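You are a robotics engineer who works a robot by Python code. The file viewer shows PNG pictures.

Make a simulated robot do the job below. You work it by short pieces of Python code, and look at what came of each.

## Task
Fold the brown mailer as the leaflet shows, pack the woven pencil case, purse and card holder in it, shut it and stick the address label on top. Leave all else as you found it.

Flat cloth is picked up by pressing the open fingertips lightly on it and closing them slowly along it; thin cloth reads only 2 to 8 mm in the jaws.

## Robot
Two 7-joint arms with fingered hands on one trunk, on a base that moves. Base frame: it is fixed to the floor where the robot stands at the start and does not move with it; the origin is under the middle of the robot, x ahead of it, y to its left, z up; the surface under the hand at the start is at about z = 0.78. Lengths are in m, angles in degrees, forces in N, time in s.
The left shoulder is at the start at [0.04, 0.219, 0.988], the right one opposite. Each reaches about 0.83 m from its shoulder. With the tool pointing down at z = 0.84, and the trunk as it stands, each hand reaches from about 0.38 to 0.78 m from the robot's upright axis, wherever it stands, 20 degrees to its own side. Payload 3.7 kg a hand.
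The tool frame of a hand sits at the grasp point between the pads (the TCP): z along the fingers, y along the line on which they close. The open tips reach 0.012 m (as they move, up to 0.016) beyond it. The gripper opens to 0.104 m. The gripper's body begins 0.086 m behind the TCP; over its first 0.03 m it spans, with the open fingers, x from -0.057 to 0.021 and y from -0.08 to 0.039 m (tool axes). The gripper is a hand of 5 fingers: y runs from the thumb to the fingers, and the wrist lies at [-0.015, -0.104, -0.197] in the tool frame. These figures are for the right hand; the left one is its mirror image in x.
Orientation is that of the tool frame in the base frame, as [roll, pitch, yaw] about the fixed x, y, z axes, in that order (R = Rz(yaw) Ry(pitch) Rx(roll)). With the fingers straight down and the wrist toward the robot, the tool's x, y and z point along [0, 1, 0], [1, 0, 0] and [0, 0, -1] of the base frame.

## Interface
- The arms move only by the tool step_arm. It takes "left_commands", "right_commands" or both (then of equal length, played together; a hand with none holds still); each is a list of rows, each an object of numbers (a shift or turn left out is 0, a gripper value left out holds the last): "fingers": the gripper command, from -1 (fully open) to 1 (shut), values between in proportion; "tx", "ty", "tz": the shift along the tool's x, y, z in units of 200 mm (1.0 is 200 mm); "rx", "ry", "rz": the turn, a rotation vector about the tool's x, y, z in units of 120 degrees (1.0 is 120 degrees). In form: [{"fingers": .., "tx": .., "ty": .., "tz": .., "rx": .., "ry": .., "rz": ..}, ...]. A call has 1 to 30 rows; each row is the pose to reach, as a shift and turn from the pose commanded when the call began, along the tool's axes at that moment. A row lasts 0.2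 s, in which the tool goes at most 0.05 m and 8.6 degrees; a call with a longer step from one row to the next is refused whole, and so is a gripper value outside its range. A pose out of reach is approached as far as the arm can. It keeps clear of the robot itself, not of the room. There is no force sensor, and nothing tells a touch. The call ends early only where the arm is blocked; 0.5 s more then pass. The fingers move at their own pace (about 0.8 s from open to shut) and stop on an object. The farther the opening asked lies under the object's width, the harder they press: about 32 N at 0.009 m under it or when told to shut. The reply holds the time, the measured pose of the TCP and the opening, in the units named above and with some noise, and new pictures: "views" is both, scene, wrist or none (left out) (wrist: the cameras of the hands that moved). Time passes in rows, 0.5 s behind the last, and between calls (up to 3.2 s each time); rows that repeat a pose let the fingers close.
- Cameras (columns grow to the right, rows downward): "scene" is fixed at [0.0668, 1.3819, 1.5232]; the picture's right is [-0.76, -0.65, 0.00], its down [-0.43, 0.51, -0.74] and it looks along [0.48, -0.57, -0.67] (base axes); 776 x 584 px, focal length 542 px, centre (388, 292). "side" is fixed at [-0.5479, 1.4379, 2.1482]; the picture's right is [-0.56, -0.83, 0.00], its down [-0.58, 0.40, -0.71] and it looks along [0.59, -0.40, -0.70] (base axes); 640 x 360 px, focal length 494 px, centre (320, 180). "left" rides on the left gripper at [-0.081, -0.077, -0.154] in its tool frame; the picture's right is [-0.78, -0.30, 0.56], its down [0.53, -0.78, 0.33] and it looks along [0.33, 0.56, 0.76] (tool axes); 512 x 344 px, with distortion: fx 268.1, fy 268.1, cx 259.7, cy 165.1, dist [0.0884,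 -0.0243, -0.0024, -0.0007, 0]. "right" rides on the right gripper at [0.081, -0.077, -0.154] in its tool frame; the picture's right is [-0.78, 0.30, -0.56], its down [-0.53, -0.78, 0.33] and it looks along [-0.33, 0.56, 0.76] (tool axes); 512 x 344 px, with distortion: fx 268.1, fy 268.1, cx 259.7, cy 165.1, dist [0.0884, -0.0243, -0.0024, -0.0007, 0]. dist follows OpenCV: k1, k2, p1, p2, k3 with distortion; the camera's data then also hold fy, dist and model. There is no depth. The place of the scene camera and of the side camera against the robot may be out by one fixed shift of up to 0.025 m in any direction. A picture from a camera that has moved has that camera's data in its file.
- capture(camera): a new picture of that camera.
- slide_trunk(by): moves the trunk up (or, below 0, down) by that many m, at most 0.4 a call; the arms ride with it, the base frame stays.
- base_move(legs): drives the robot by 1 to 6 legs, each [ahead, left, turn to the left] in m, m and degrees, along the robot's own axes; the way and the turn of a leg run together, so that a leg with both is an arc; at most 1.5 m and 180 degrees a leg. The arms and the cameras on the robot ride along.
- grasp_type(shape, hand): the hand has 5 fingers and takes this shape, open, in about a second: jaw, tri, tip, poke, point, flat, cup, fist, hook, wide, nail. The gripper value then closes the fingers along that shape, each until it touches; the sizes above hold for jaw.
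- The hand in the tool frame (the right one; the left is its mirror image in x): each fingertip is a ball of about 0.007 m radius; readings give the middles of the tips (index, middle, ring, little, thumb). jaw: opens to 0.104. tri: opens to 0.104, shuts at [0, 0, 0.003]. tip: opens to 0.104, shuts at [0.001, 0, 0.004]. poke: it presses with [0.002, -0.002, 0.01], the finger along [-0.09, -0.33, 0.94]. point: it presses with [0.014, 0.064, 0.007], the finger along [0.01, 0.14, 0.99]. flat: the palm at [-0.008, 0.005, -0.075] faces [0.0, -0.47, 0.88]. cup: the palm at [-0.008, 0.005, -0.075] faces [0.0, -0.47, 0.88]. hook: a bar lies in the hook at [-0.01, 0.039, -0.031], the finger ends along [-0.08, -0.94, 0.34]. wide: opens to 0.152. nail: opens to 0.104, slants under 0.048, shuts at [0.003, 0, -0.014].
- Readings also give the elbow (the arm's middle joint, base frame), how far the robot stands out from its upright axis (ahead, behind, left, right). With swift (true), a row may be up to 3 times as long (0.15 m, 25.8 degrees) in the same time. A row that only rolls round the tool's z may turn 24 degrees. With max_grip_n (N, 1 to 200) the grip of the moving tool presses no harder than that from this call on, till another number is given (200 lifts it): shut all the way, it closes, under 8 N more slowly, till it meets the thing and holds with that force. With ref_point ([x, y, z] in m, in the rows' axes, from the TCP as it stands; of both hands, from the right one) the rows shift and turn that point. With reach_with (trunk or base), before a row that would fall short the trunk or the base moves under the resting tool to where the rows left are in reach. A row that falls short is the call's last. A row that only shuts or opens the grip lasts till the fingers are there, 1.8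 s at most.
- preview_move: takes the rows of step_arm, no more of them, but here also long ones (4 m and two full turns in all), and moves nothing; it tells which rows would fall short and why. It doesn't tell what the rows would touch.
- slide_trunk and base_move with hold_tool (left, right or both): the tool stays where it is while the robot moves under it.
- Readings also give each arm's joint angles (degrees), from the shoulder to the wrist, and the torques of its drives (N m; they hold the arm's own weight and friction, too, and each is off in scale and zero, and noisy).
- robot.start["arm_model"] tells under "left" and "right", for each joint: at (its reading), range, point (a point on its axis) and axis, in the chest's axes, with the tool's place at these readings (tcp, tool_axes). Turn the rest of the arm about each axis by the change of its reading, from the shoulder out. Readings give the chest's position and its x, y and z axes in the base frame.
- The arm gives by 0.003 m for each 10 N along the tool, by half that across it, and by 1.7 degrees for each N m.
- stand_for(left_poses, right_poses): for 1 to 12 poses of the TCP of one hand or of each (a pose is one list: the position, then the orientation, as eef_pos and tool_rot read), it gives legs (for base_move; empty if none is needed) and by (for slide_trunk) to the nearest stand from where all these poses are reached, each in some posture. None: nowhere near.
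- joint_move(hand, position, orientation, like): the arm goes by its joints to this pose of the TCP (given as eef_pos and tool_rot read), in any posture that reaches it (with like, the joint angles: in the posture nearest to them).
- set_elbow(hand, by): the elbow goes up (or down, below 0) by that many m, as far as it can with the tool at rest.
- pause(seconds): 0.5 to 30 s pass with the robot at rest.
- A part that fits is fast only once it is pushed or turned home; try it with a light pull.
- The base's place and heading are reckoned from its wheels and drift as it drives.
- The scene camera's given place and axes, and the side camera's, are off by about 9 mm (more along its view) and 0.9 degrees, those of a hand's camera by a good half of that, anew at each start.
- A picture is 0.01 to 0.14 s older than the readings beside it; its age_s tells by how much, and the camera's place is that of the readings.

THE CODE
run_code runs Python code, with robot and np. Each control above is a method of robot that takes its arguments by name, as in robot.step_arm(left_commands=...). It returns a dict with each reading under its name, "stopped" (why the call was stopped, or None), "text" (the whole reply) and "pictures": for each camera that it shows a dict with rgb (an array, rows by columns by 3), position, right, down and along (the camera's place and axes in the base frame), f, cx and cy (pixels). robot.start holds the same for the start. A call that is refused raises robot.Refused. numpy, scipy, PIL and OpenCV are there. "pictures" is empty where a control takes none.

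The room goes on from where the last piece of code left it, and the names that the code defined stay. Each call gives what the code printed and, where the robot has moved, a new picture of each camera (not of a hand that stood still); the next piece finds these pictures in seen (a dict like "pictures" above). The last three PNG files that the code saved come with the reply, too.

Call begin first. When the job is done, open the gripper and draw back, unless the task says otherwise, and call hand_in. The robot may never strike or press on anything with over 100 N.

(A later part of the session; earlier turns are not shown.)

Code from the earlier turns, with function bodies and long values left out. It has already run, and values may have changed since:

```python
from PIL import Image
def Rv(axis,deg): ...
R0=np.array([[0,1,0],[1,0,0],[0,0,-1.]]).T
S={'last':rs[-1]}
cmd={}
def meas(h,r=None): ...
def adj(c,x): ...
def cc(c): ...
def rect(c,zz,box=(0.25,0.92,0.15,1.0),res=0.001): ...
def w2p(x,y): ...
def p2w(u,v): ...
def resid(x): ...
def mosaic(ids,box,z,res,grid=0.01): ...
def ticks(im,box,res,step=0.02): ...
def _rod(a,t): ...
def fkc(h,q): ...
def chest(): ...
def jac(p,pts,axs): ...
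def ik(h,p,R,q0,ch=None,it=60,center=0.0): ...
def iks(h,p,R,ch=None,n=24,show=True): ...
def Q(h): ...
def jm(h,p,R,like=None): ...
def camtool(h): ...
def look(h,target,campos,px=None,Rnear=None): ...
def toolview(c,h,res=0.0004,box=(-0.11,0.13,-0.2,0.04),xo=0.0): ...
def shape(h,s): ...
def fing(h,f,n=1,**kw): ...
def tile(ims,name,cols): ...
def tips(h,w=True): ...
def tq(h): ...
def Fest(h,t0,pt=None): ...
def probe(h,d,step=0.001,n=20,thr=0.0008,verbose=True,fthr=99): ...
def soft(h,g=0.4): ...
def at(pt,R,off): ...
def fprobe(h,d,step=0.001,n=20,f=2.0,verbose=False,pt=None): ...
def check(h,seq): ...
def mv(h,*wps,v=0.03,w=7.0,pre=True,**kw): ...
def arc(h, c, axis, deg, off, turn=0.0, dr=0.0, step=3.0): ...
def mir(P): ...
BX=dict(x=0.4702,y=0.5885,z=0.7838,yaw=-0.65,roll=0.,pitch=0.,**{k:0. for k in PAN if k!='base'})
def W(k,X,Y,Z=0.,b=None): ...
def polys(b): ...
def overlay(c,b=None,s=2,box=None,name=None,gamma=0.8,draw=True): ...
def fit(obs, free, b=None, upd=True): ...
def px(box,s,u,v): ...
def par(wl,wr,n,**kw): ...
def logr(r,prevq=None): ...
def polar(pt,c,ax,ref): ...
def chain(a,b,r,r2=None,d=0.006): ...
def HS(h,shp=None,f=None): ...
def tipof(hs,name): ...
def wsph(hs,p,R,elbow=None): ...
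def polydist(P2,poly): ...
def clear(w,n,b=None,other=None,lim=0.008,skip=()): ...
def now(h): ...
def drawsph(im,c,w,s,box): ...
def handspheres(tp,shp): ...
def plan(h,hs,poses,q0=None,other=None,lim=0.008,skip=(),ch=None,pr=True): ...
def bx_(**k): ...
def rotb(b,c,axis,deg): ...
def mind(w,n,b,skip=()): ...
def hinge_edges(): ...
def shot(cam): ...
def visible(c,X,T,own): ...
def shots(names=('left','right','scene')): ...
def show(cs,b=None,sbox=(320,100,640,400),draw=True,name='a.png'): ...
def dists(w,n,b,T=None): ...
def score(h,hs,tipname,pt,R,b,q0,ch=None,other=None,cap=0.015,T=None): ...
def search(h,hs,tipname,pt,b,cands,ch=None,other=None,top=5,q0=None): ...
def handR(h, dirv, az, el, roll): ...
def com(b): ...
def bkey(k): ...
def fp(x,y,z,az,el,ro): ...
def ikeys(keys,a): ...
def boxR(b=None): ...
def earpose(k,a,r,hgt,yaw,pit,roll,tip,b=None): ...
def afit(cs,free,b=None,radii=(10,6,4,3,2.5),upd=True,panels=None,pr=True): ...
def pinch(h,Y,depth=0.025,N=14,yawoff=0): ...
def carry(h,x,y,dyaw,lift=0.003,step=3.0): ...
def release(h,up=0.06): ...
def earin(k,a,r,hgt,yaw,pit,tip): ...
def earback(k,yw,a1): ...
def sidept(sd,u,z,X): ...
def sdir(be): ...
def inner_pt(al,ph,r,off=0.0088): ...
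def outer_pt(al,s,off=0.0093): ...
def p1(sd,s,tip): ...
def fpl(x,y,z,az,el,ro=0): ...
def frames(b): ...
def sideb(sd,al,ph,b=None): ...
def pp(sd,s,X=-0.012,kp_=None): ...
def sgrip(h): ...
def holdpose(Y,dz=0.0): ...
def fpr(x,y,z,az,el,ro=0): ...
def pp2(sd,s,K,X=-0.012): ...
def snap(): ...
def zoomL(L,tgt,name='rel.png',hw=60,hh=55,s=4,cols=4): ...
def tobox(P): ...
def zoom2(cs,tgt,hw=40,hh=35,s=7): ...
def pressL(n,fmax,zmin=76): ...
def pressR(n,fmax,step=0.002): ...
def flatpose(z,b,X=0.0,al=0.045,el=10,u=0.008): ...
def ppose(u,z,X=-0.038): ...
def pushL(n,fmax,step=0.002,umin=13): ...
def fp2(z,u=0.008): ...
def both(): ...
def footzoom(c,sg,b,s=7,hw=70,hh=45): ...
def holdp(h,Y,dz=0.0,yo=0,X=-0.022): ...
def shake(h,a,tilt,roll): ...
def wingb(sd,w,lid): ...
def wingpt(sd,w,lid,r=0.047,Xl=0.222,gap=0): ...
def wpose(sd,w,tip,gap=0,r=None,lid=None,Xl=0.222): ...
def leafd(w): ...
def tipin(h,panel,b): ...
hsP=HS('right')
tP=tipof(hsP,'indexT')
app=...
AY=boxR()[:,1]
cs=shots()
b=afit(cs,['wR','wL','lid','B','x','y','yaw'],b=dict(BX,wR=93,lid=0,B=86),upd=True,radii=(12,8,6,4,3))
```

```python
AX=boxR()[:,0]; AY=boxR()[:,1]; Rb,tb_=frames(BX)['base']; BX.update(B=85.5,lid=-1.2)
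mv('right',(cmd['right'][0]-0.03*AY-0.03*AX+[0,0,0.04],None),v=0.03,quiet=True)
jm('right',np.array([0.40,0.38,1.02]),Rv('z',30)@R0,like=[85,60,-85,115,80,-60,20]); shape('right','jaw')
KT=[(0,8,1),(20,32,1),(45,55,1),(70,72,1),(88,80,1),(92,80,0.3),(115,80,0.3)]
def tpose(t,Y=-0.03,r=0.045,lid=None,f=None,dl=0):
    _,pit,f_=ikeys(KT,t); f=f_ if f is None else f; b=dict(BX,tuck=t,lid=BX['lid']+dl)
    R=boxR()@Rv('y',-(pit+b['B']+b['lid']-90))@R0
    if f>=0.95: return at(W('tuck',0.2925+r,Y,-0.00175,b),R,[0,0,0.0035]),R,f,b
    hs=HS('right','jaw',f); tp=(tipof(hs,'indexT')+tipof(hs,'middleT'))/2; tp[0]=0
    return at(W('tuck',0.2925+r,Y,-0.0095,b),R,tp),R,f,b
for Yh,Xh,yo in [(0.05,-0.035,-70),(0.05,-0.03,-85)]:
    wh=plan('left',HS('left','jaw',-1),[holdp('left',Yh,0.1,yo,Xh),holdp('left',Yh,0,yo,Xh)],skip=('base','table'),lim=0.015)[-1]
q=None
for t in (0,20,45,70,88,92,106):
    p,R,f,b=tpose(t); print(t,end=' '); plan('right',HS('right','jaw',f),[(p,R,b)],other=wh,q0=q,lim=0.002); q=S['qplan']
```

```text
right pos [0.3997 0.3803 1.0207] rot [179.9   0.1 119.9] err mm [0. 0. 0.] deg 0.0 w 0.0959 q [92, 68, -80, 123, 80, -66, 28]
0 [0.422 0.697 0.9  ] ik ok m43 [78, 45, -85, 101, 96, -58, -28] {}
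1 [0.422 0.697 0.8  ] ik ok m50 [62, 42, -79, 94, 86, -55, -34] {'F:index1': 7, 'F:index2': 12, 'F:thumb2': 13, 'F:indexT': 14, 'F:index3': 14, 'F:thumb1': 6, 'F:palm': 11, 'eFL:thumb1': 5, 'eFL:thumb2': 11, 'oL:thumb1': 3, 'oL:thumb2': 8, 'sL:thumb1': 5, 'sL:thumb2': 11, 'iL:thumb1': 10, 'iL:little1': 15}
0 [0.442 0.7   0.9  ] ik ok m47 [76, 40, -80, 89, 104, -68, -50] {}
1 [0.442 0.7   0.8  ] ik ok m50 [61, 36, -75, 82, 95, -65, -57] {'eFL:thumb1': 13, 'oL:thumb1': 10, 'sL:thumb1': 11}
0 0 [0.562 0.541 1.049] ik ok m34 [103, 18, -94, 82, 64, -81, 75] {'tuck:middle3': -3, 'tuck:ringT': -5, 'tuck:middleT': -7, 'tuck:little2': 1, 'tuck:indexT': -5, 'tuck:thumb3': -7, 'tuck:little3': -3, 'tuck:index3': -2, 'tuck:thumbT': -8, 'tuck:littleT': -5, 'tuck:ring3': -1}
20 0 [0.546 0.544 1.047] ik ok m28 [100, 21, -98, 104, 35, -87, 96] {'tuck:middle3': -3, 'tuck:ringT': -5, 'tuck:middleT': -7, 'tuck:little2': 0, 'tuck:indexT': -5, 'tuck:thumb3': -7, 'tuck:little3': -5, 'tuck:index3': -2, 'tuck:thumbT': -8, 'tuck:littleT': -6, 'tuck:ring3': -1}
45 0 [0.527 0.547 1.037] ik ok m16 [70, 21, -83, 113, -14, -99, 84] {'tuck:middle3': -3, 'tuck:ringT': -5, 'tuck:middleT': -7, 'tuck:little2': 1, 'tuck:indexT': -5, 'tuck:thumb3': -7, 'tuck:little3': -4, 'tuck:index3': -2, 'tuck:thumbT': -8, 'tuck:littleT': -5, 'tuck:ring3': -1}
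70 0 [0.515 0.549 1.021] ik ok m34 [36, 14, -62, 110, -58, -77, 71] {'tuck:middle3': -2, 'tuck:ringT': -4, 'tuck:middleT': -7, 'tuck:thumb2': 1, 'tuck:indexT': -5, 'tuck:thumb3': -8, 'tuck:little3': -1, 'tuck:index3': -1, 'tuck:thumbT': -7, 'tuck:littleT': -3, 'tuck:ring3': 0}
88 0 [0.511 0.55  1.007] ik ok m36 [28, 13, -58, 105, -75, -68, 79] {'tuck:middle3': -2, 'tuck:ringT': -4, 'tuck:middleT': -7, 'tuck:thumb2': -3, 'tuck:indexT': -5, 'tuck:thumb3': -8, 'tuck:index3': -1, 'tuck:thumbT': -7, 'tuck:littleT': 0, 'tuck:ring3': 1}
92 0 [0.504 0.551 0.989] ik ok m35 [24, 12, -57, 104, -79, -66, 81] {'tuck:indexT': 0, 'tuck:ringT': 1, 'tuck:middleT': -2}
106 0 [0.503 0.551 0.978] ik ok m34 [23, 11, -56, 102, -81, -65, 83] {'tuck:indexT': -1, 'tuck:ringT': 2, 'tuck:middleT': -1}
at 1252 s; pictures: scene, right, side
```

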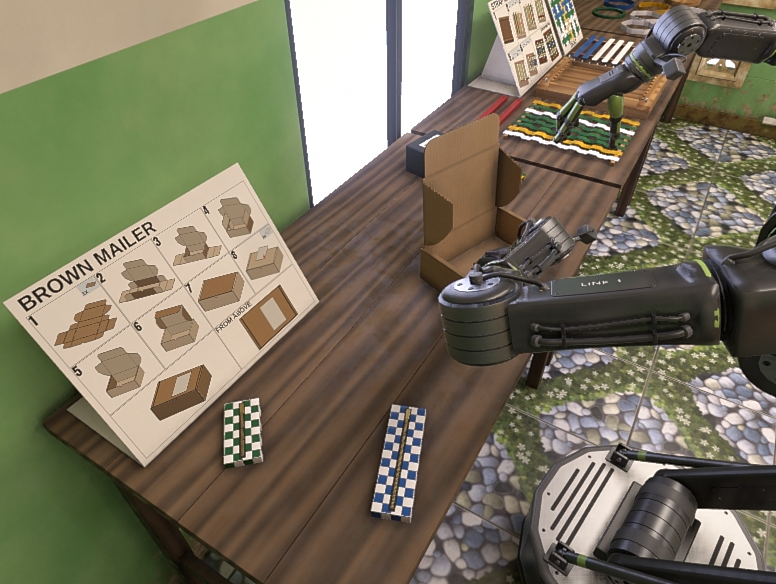

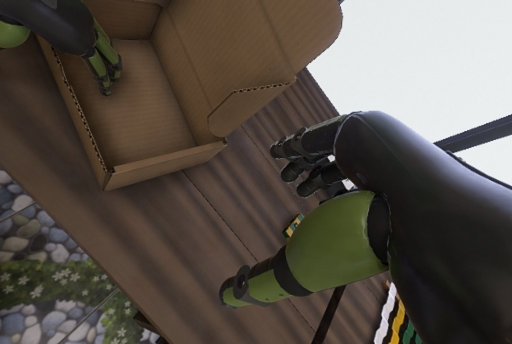

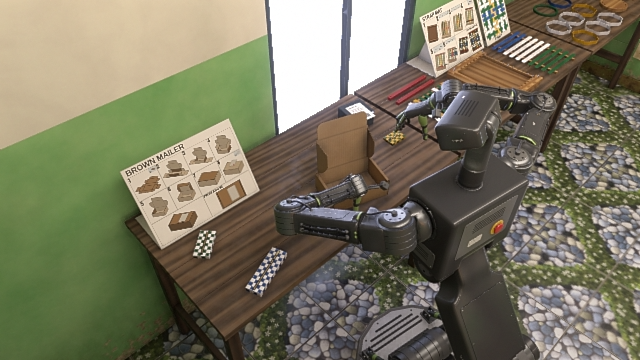

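```python
pm,Rm=meas('left'); mv('left',(pm+[0,0,0.004],Rm),v=0.004,w=1.5,quiet=True); mv('left',(pm+[0,0,0.10],Rm),v=0.025,quiet=True)
cs=shots(); afit(cs,['x','y','yaw','B','lid'],radii=(6,4,3,2.5))
pa,Ra=holdp('left',0.056,0.10,-85,-0.032); pc,Rc=cmd['left']
plan('left',HS('left'),[((pa+pc)/2,Rv('z',-35)@Rc),(pa,Ra),holdp('left',0.056,0.05,-85,-0.032),holdp('left',0.056,0,-85,-0.032)],skip=('base','table'),lim=0.015)
mv('left',(pa,Ra),v=0.03,quiet=True)
p,R=holdp('left',0.056,0.008,-85,-0.032); mv('left',(p,R),v=0.02,quiet=True); soft('left'); mv('left',(p,R),quiet=True)
fprobe('left',[0,0,-1],0.0015,16,12,pt=1)
cs=shots(); afit(cs,['x','y','yaw','B','lid'],radii=(8,5,3,2.5)); AX=boxR()[:,0]; AY=boxR()[:,1]; Rb,tb_=frames(BX)['base']
p,R,f,b=tpose(0)
plan('right',HS('right','jaw',0),[(np.array([0.46,0.47,1.11]),R),(p+[0,0,0.06],R),(p,R)],other=now('left'),lim=0.012)
mv('right',([0.46,0.47,1.11],R,0.0),(p+[0,0,0.06],R),v=0.03); soft('right'); mv('right',(p,R),v=0.015)
cs=shots(); b=afit(cs,['B','lid','tuck'],radii=(6,4,3,2.5),upd=False); show(cs,b); print(tipin('right','tuck',b))
```

```text
{'x': 0.4694, 'y': 0.5872, 'yaw': -9.4, 'B': 85.1, 'lid': -0.7} med 0.50 n 394
0 [0.418 0.672 0.898] ik ok m35 [77, 45, -85, 109, 77, -53, 4] {}
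1 [0.44  0.706 0.9  ] ik ok m44 [73, 40, -75, 90, 102, -71, -50] {}
2 [0.44  0.706 0.85 ] ik ok m46 [65, 39, -72, 87, 97, -69, -53] {'wL:little1': 14, 'wL:palm': 11}
3 [0.44  0.706 0.8  ] ik ok m48 [59, 36, -71, 83, 93, -67, -57] {'F:indexT': 15, 'F:index1': 13, 'F:index2': 15}
left touch [-0.7, 0.3, -0.5, 0.5, 2.5, 3.7, 7.5, 9.9, 12.4] F [-1.3  3.1 12.4]
{'x': 0.469, 'y': 0.5878, 'yaw': -9.4, 'B': 87.0, 'lid': -3.3} med 0.50 n 443
0 [0.46 0.47 1.11] ik ok m30 [120, 36, -98, 108, 77, -85, 81] {}
1 [0.561 0.542 1.109] ik ok m33 [112, 16, -96, 77, 74, -82, 71] {}
2 [0.561 0.542 1.049] ik ok m35 [104, 18, -95, 82, 66, -80, 75] {}
right pos [0.5603 0.5417 1.1075] rot [178.4   0.   80.8] err mm [-0.5 -0.5 -1. ] deg 0.2 w 0.051 q [104, 17, -84, 78, 65, -89, 68]
right pos [0.5607 0.5441 1.0489] rot [178.4   0.   80.8] err mm [-0.1  1.9  0.4] deg 0.2 w 0.051 q [98, 18, -86, 82, 60, -86, 72]
{'B': 91.4, 'lid': -11.4, 'tuck': 6.7} med 0.75 n 381
[[341.2 -22.8 -33.1]
 [341.7 -38.6 -33.1]
 [345.  -55.5 -34.2]
 [357.3 -71.5 -35.2]
 [335.8 -28.7  32.4]]
at 1275 s; pictures: scene, right, left, side, a.png
```

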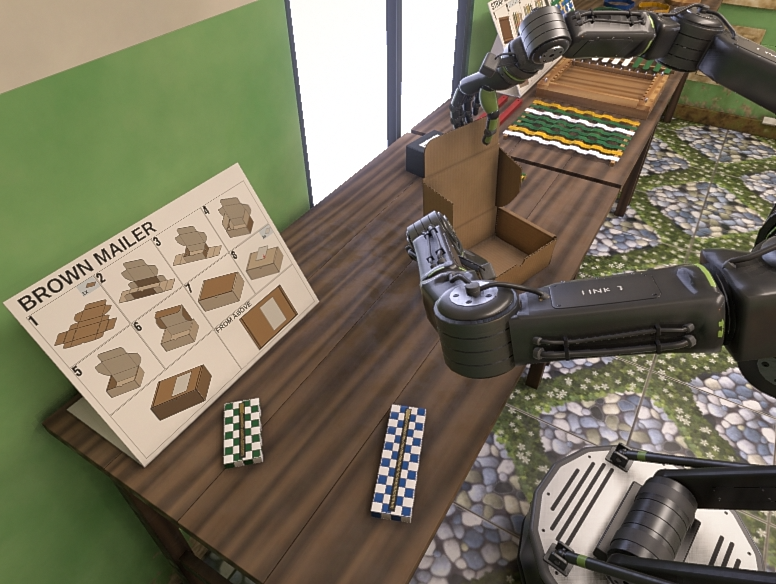

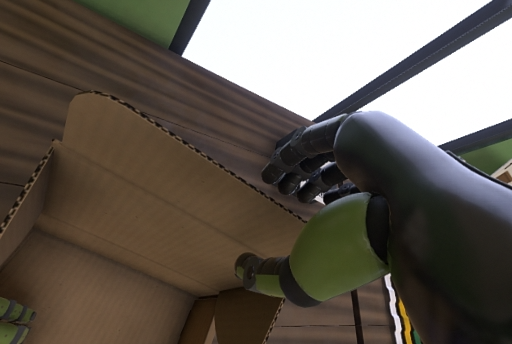

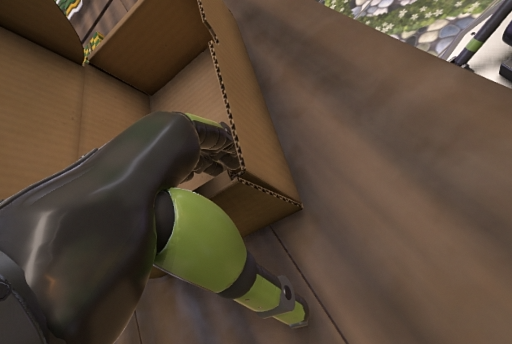

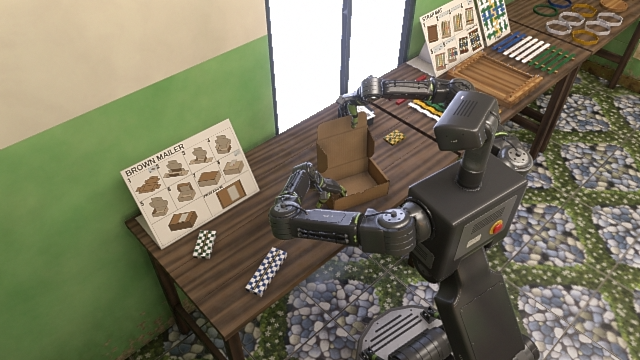

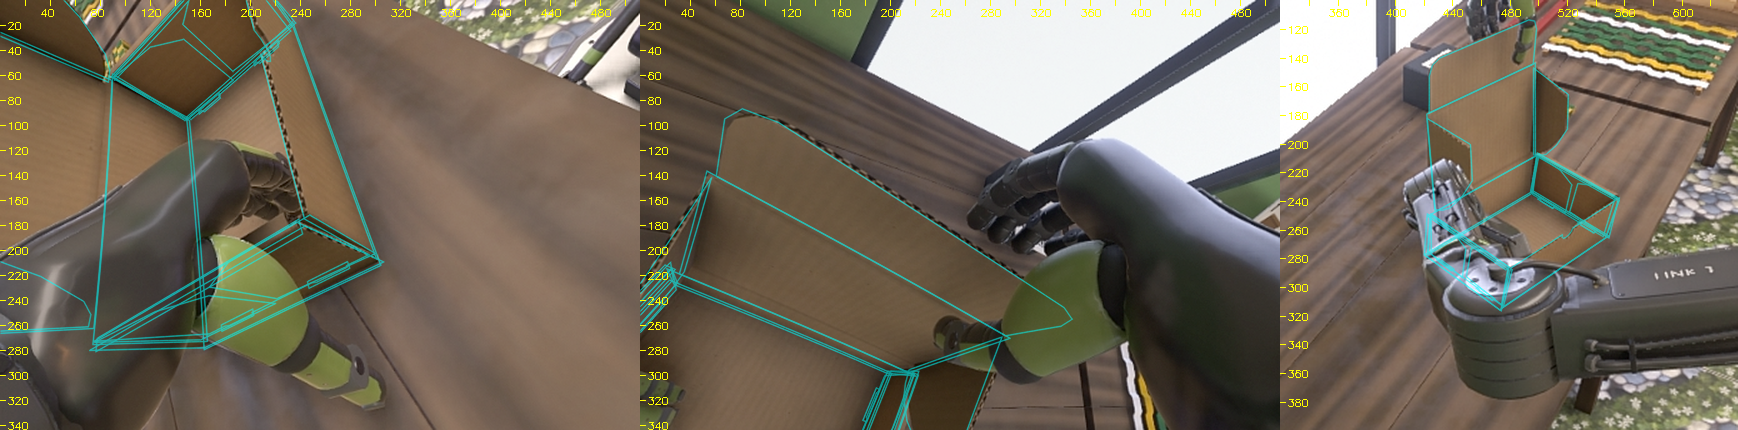

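```python
mv('right',(cmd['right'][0]+[0,0,-0.002],None),quiet=True)
fing('right',0.7,2); fing('right',1,2,max_grip_n=25); sgrip('right'); t0R=tq('right')
dz=np.array([0,0,-0.002])
mv('right',*[(tpose(t)[0]+dz,tpose(t)[1]) for t in np.arange(4,45,4)],v=0.008,w=4)
print(np.round(boxR().T@Fest('right',t0R),1))
cs=shots(); b=afit(cs,['B','lid','tuck'],b=dict(BX,tuck=40),radii=(12,8,5,3),upd=False); show(cs,b); print(tipin('right','tuck',b))
```

```text
w 0.0006 tips y [ 4.8  5.8  6.5  5.7 -8.5] z [  4.4   4.1  -0.2 -11.5   1.7] box u [94.6 78.1 60.8 45.5 88.7]
right pos [0.5266 0.5477 1.0398] rot [132.4   0.4  81.1] err mm [ 0.3 -0.2  3.5] deg 0.6 w 0.0001 q [95, 20, -107, 114, 7, -100, 107]
[0.6 4.6 5.2]
{'B': 89.8, 'lid': -5.1, 'tuck': 33.4} med 0.75 n 290
[[336.6 -26.   -5.1]
 [337.1 -43.   -5.1]
 [339.9 -58.   -5.9]
 [350.8 -74.7  -3.3]
 [333.5 -30.    6.6]]
at 1282 s; pictures: scene, right, side, a.png
```

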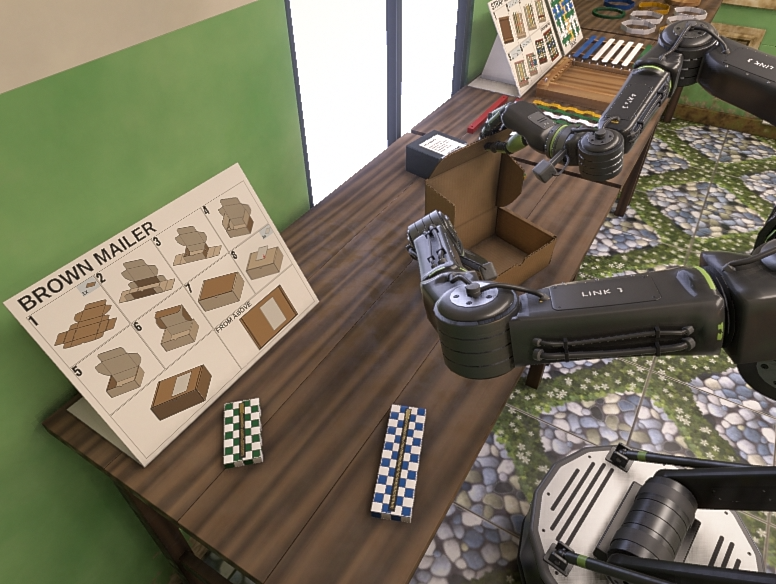

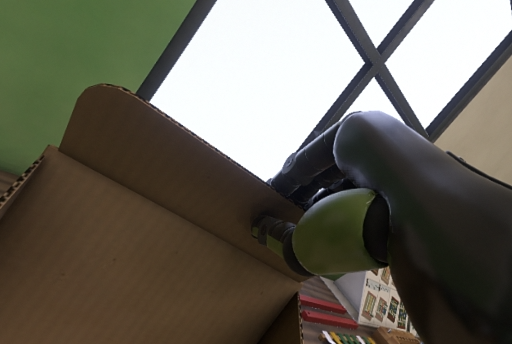

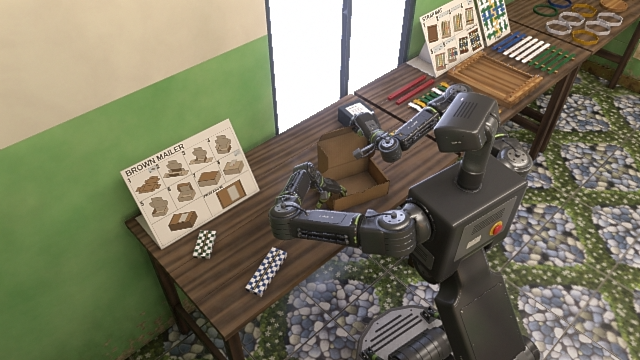

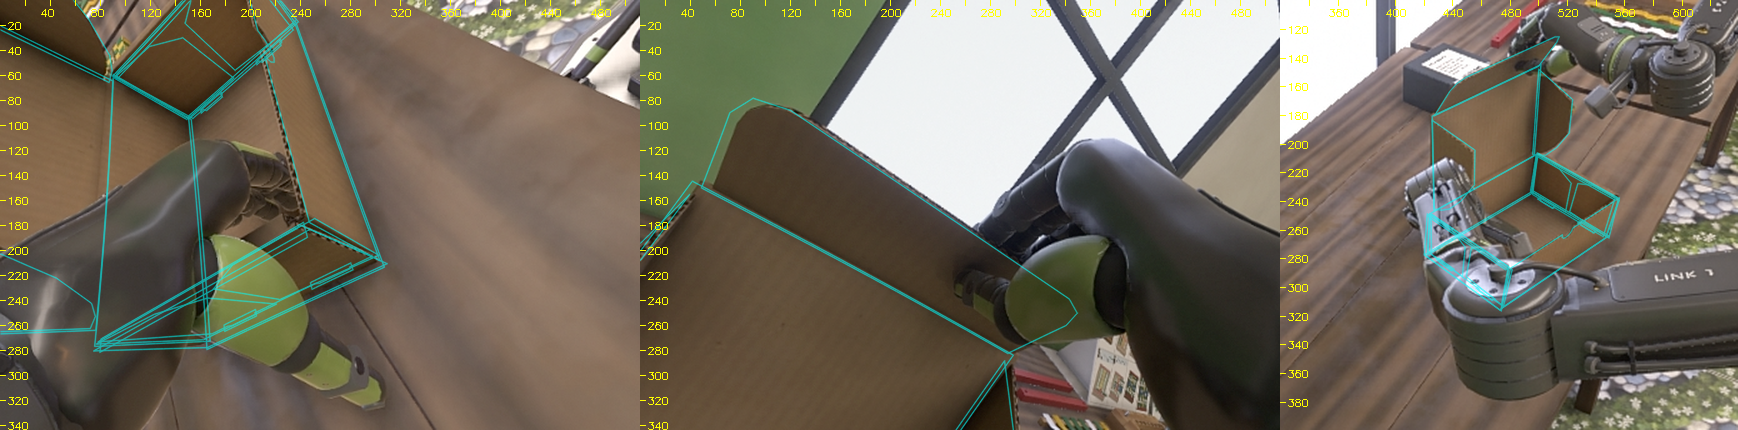

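```python
mv('right',*[(tpose(t)[0]+dz,tpose(t)[1]) for t in np.arange(48,89,4)],v=0.008,w=4)
print(np.round(boxR().T@Fest('right',t0R),1))
cs=shots(); b=afit(cs,['B','lid','tuck'],b=dict(BX,tuck=84),radii=(12,8,5,3),upd=False); show(cs,b,name='b.png'); print(tipin('right','tuck',b))
way=[]
for f,t in [(0.85,88),(0.7,88),(0.5,89),(0.3,90),(0.3,92)]:
    p,R,_,_=tpose(t,f=f); way.append((p+dz,R,f))
for w_ in way: mv('right',w_,quiet=True,v=0.01)
cs=shots(); b=afit(cs,['B','lid','tuck'],b=dict(BX,tuck=88),radii=(12,8,5,3),upd=False); show(cs,b); print(tipin('right','tuck',b))
```

```text
right pos [0.5093 0.5501 1.0078] rot [106.   -0.   80.9] err mm [ 0.6 -0.7  1.9] deg 0.4 w 0.0001 q [82, 14, -119, 107, -30, -114, 111]
[8.4 3.4 7. ]
{'B': 88.5, 'lid': -3.4, 'tuck': 85.0} med 1.00 n 251
[[331.4 -25.2  -5.6]
 [331.8 -43.5  -5.8]
 [335.7 -58.4  -6.3]
 [347.6 -73.6  -5.1]
 [333.7 -31.4   5.8]]
{'B': 86.5, 'lid': 3.0, 'tuck': 76.5} med 1.00 n 244
[[325.6 -24.8  -7. ]
 [325.  -41.1  -7. ]
 [328.4 -58.5  -6.8]
 [341.1 -73.   -9.8]
 [328.2 -31.1  44.9]]
at 1288 s; pictures: scene, right, side, b.png, a.png
```

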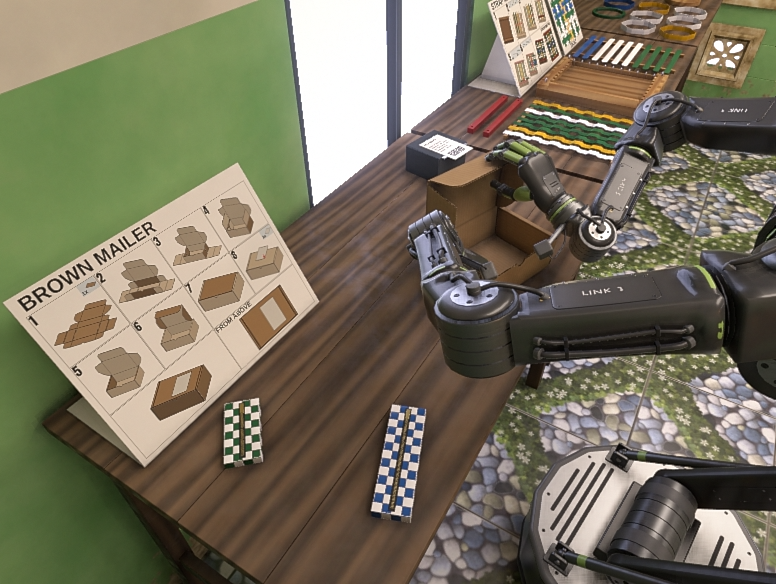

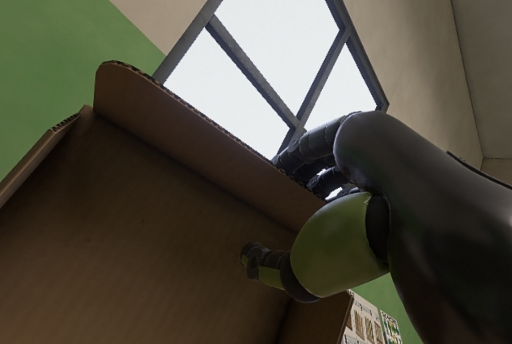

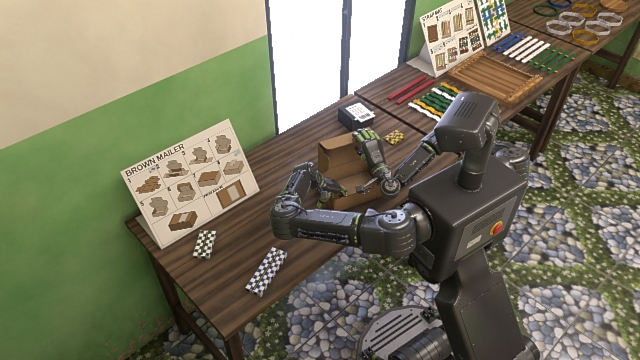

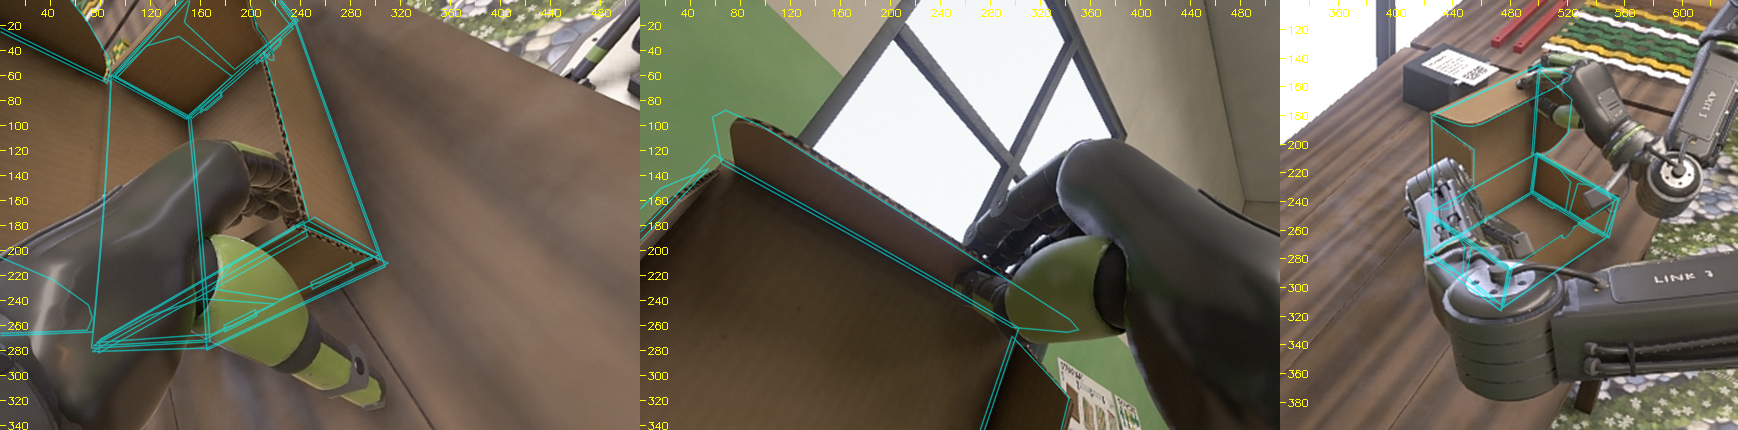

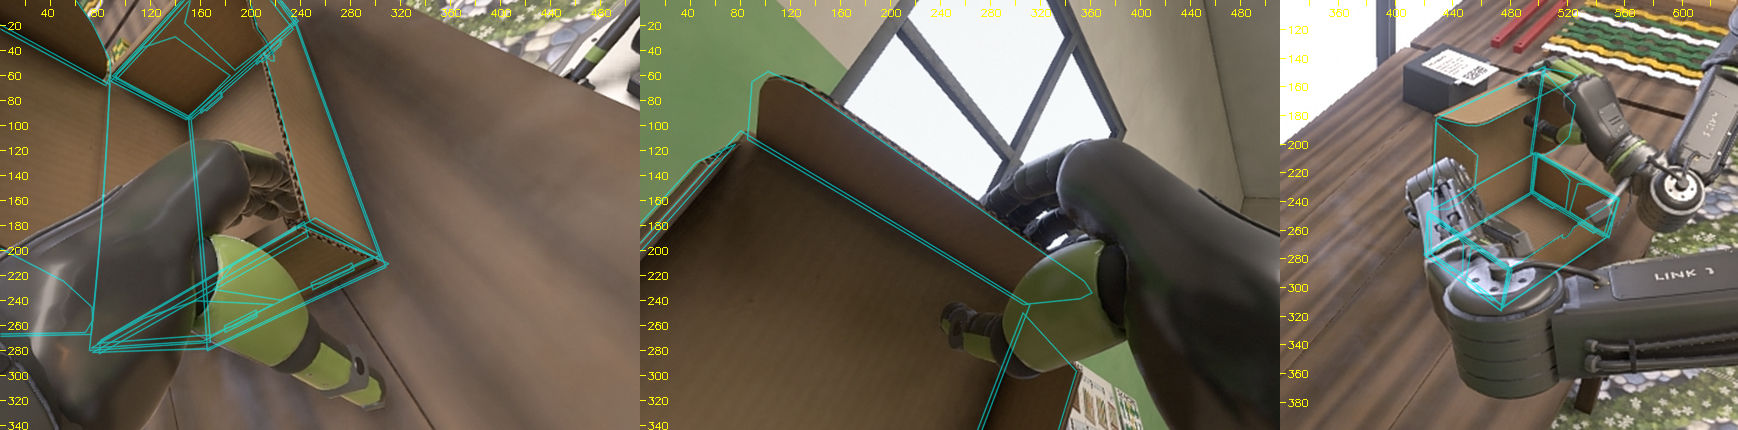

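```python
p,R=cmd['right']
mv('right',(p+[0,0,-0.010],R),v=0.006)
cs=shots(); b=afit(cs,['B','lid','tuck'],b=dict(b,tuck=91),radii=(10,6,4,3),upd=False); print(tipin('right','tuck',b)[:2])
mv('right',(p+[0,0,-0.018]+0.001*AX,R),v=0.006)
cs=shots(); b=afit(cs,['B','lid','tuck'],b=dict(b,tuck=b['tuck']+11),radii=(10,6,4,3),upd=False); show(cs,b); print(tipin('right','tuck',b)[:2])
```

```text
right pos [0.5031 0.552  0.9796] rot [106.   -0.3  80.9] err mm [1.1 0.1 1.6] deg 0.5 w 0.0379 q [70, 17, -111, 104, -43, -109, 105]
{'B': 92.9, 'lid': -7.5, 'tuck': 100.8} med 0.75 n 242
[[322.9 -24.   -8. ]
 [322.4 -40.3  -7.7]]
right pos [0.5029 0.5524 0.9729] rot [105.9  -0.3  80.8] err mm [-0.1  0.6  2.9] deg 0.5 w 0.0369 q [67, 18, -108, 102, -46, -107, 104]
{'B': 93.4, 'lid': -9.0, 'tuck': 113.4} med 0.71 n 236
[[325.  -23.7  -8.5]
 [323.2 -40.5  -8.7]]
at 1290 s; pictures: scene, right, side, a.png
```

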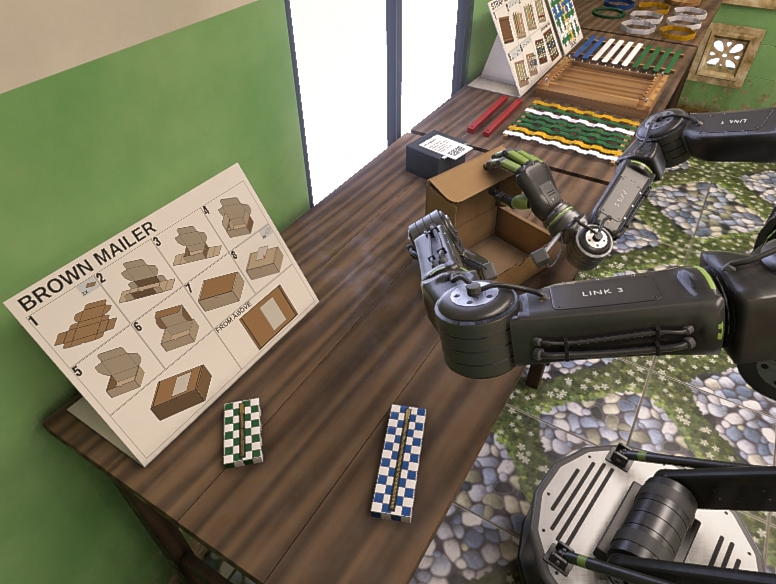

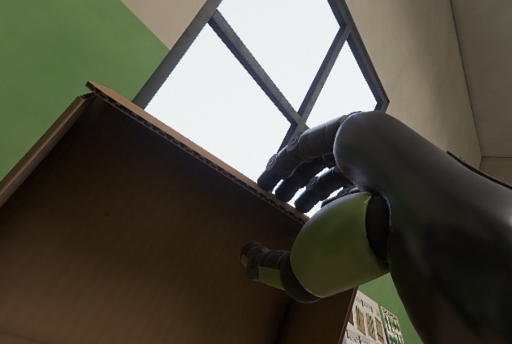

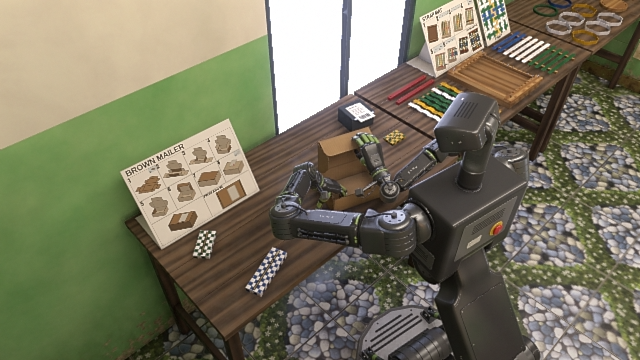

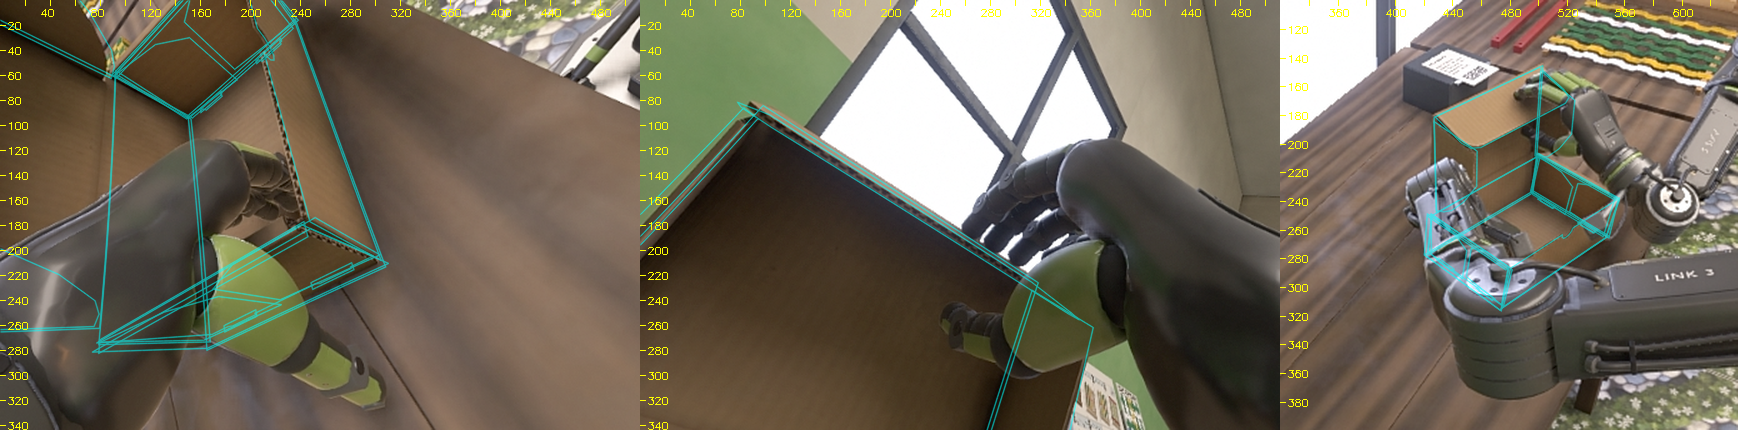

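```python
p,R=cmd['right']; R2=Rv(AY,8)@R
print((R2@[0,0,1])[2],(R@[0,0,1])[2])
mv('right',(p+[0,0,0.028],R,0.2),v=0.008,quiet=True); mv('right',(p+[0,0,0.036]-0.003*AX,R2,-0.2),v=0.008,w=4,quiet=True)
mv('right',(p+[0,0,0.055]-0.07*AX,R2),v=0.015,quiet=True)
mv('right',([0.40,0.42,1.02],Rv('z',25)@Rv('y',-15)@R0),v=0.03)
pm,Rm=meas('left'); mv('left',(pm+[0,0,0.004],Rm),v=0.004,w=1.5,quiet=True); mv('left',(pm+[0,0,0.10]-0.005*AX,Rm),v=0.025,quiet=True)
mv('left',([0.39,0.80,0.97],Rv('z',-60)@R0),v=0.03)
cs=shots(); afit(cs,['x','y','yaw','B','lid','tuck','wL','wR','F'],b=dict(BX,tuck=75,lid=0,B=85.5),radii=(10,6,4,3,2.5)); show(cs,BX)
```

```text
-0.41177679783554694 -0.2809430918779443
right pos [0.399  0.4217 1.0191] rot [165.1  -0.2 115. ] err mm [-1.   1.7 -0.9] deg 0.2 w 0.0611 q [58, 63, -47, 135, 56, -69, 42]
left pos [0.3889 0.7986 0.9706] rot [-179.8    0.4   30. ] err mm [-1.1 -1.4  0.6] deg 0.4 w 0.1012 q [90, 69, -88, 117, 100, -56, -14]
{'x': 0.4692, 'y': 0.5871, 'yaw': -9.5, 'B': 85.8, 'lid': 2.3, 'tuck': 71.9, 'wL': 101.9, 'wR': 93.3, 'F': 86.6} med 0.49 n 470
at 1301 s; pictures: scene, right, left, side, a.png
```

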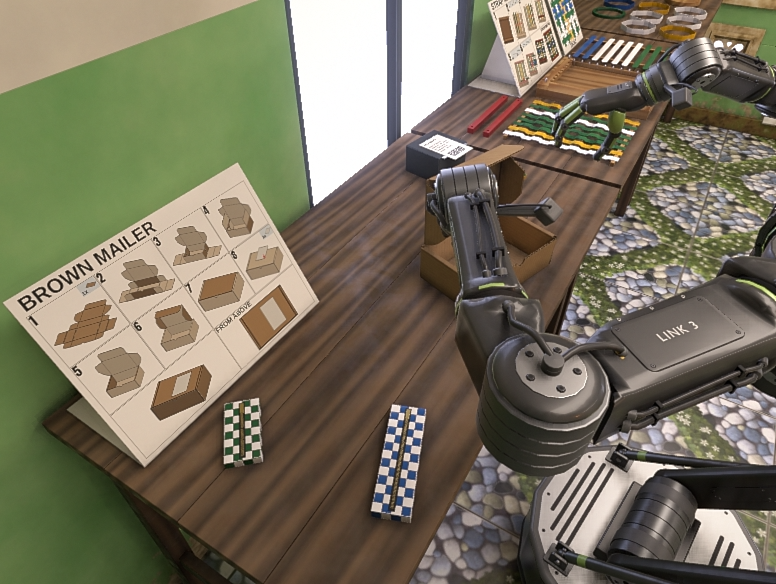

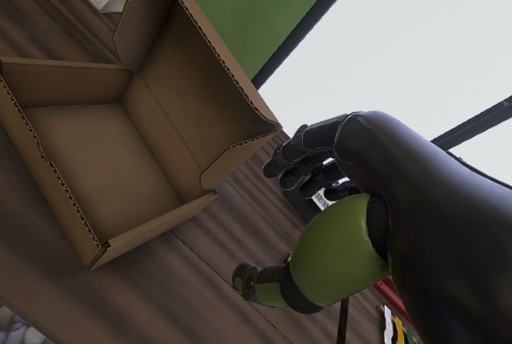

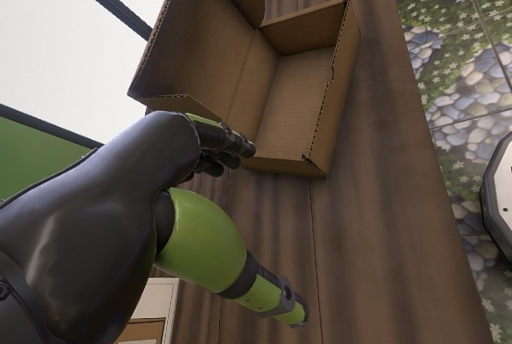

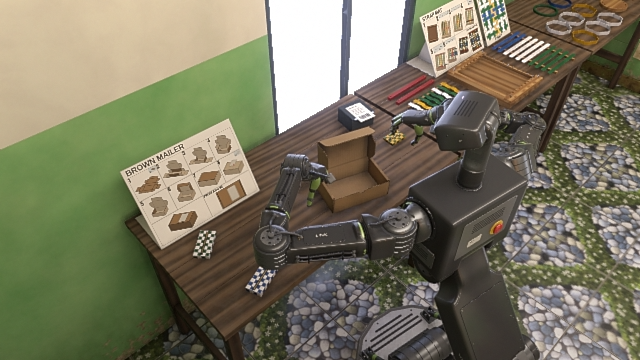

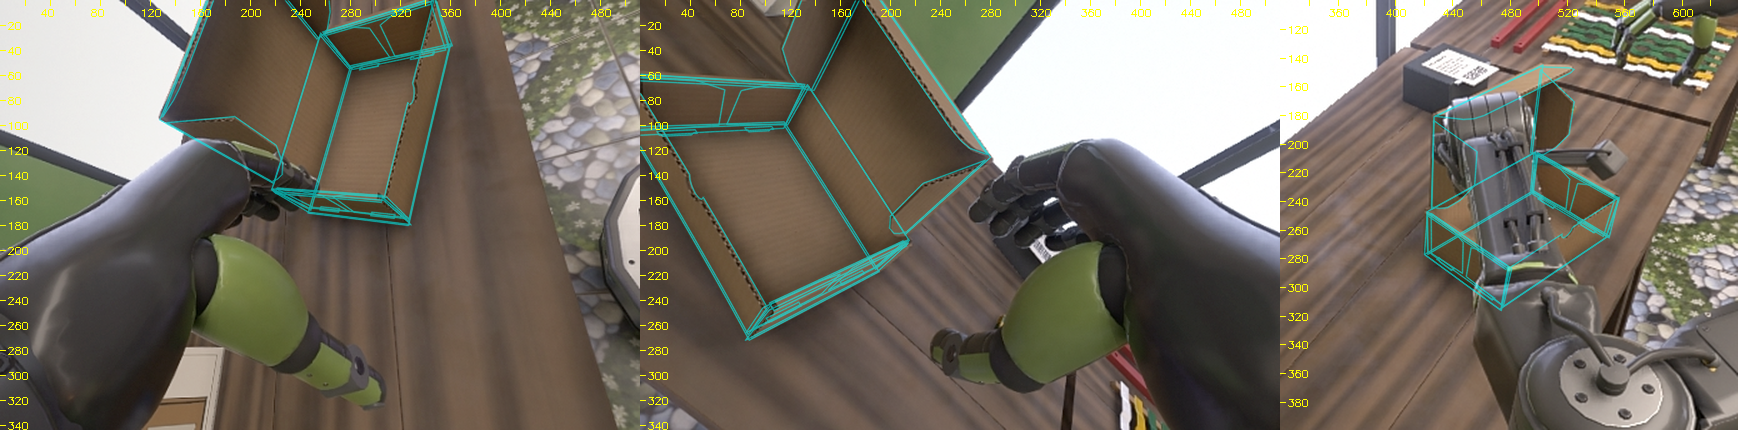

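```python
shotsP=[]
for p,az in [([0.31,1.10,0.93],0),([0.40,1.17,0.93],35),([0.50,1.24,0.92],20)]:
    R=Rv('z',az)@R0
    w=plan('left',HS('left'),[(np.array(p),R)],lim=0.02); print(leafd(w[0]))
mv('left',([0.33,0.95,0.97],Rv('z',-15)@R0),([0.31,1.10,0.93],R0),v=0.04); shotsP.append(shot('left'))
mv('left',([0.40,1.17,0.93],Rv('z',35)@R0),v=0.035); shotsP.append(shot('left'))
mv('left',([0.50,1.24,0.92],Rv('z',20)@R0),v=0.035); shotsP.append(shot('left'))
tile([overlay(c,s=1.25,draw=False) for c in shotsP],'z.png',3)
```

```text
0 [0.31 1.1  0.93] ik ok m30 [75, 110, -87, 114, 86, -42, 7] {}
(np.float64(0.297), 'ringT')
0 [0.4  1.17 0.93] ik ok m47 [76, 92, -82, 97, 62, -57, 50] {}
(np.float64(0.218), 'indexT')
0 [0.5  1.24 0.92] ik ok m50 [76, 71, -78, 52, 86, -49, 1] {}
(np.float64(0.114), 'indexT')
left pos [0.3107 1.0992 0.93  ] rot [180.    0.2  89.8] err mm [ 0.7 -0.8  0. ] deg 0.3 w 0.1012 q [91, 111, -95, 115, 84, -50, 6]
left pos [0.3993 1.1695 0.9322] rot [-179.8   -0.3  124.7] err mm [-0.7 -0.5  2.2] deg 0.5 w 0.1012 q [88, 92, -92, 98, 62, -60, 49]
left pos [0.4991 1.2394 0.9231] rot [-179.9    0.   109.9] err mm [-0.9 -0.6  3.1] deg 0.1 w 0.1012 q [86, 72, -90, 54, 89, -48, 4]
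at 1308 s; pictures: scene, left, side, z.png
```

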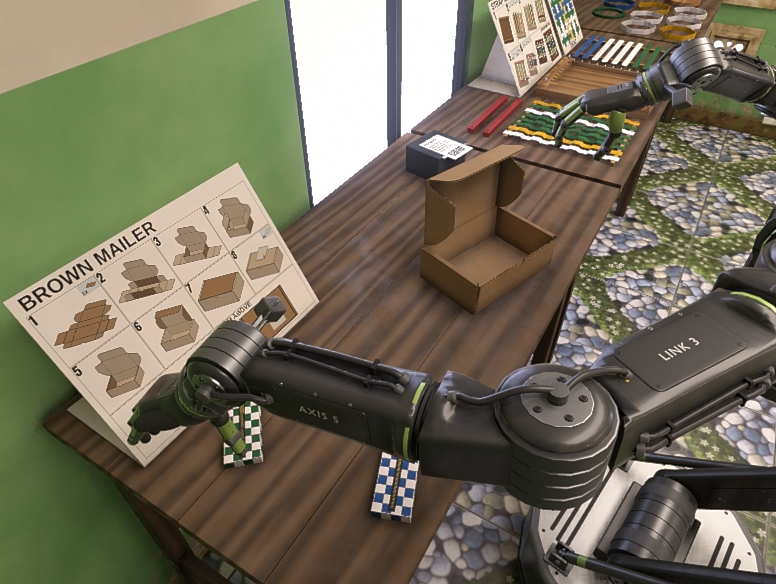

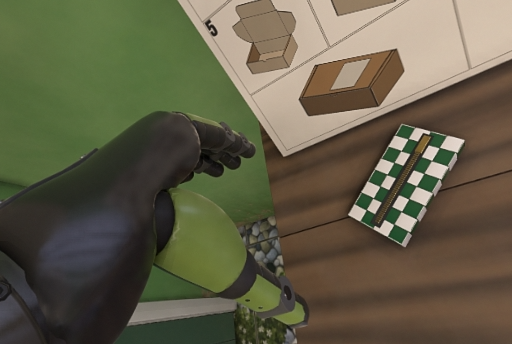

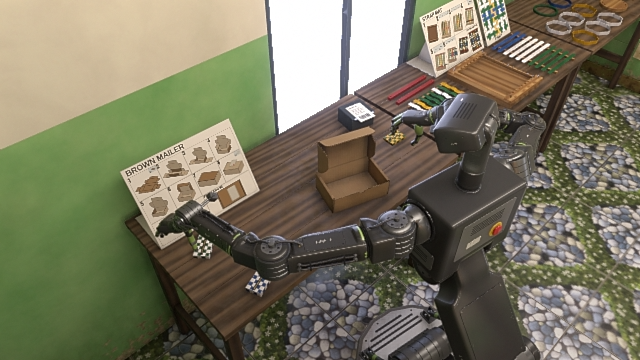

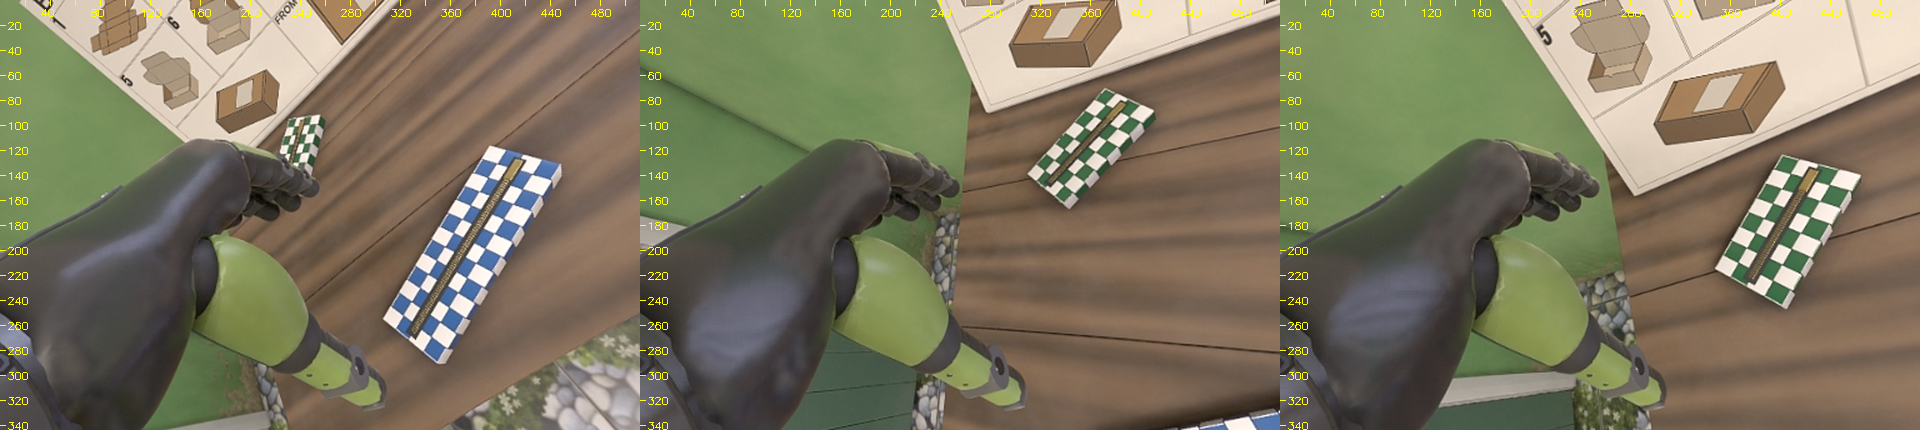

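```python
sc0=cs[2]
ims=[overlay(shotsP[0],s=3,box=(290,105,460,305),draw=False),overlay(sc0,s=4,box=(360,390,440,540),draw=False),overlay(shotsP[1],s=4,box=(300,50,430,200),draw=False),overlay(shotsP[2],s=4,box=(340,110,475,260),draw=False)]
Image.fromarray(np.hstack(ims)).save('z.png')
```

```text
at 1308 s; pictures: z.png
```

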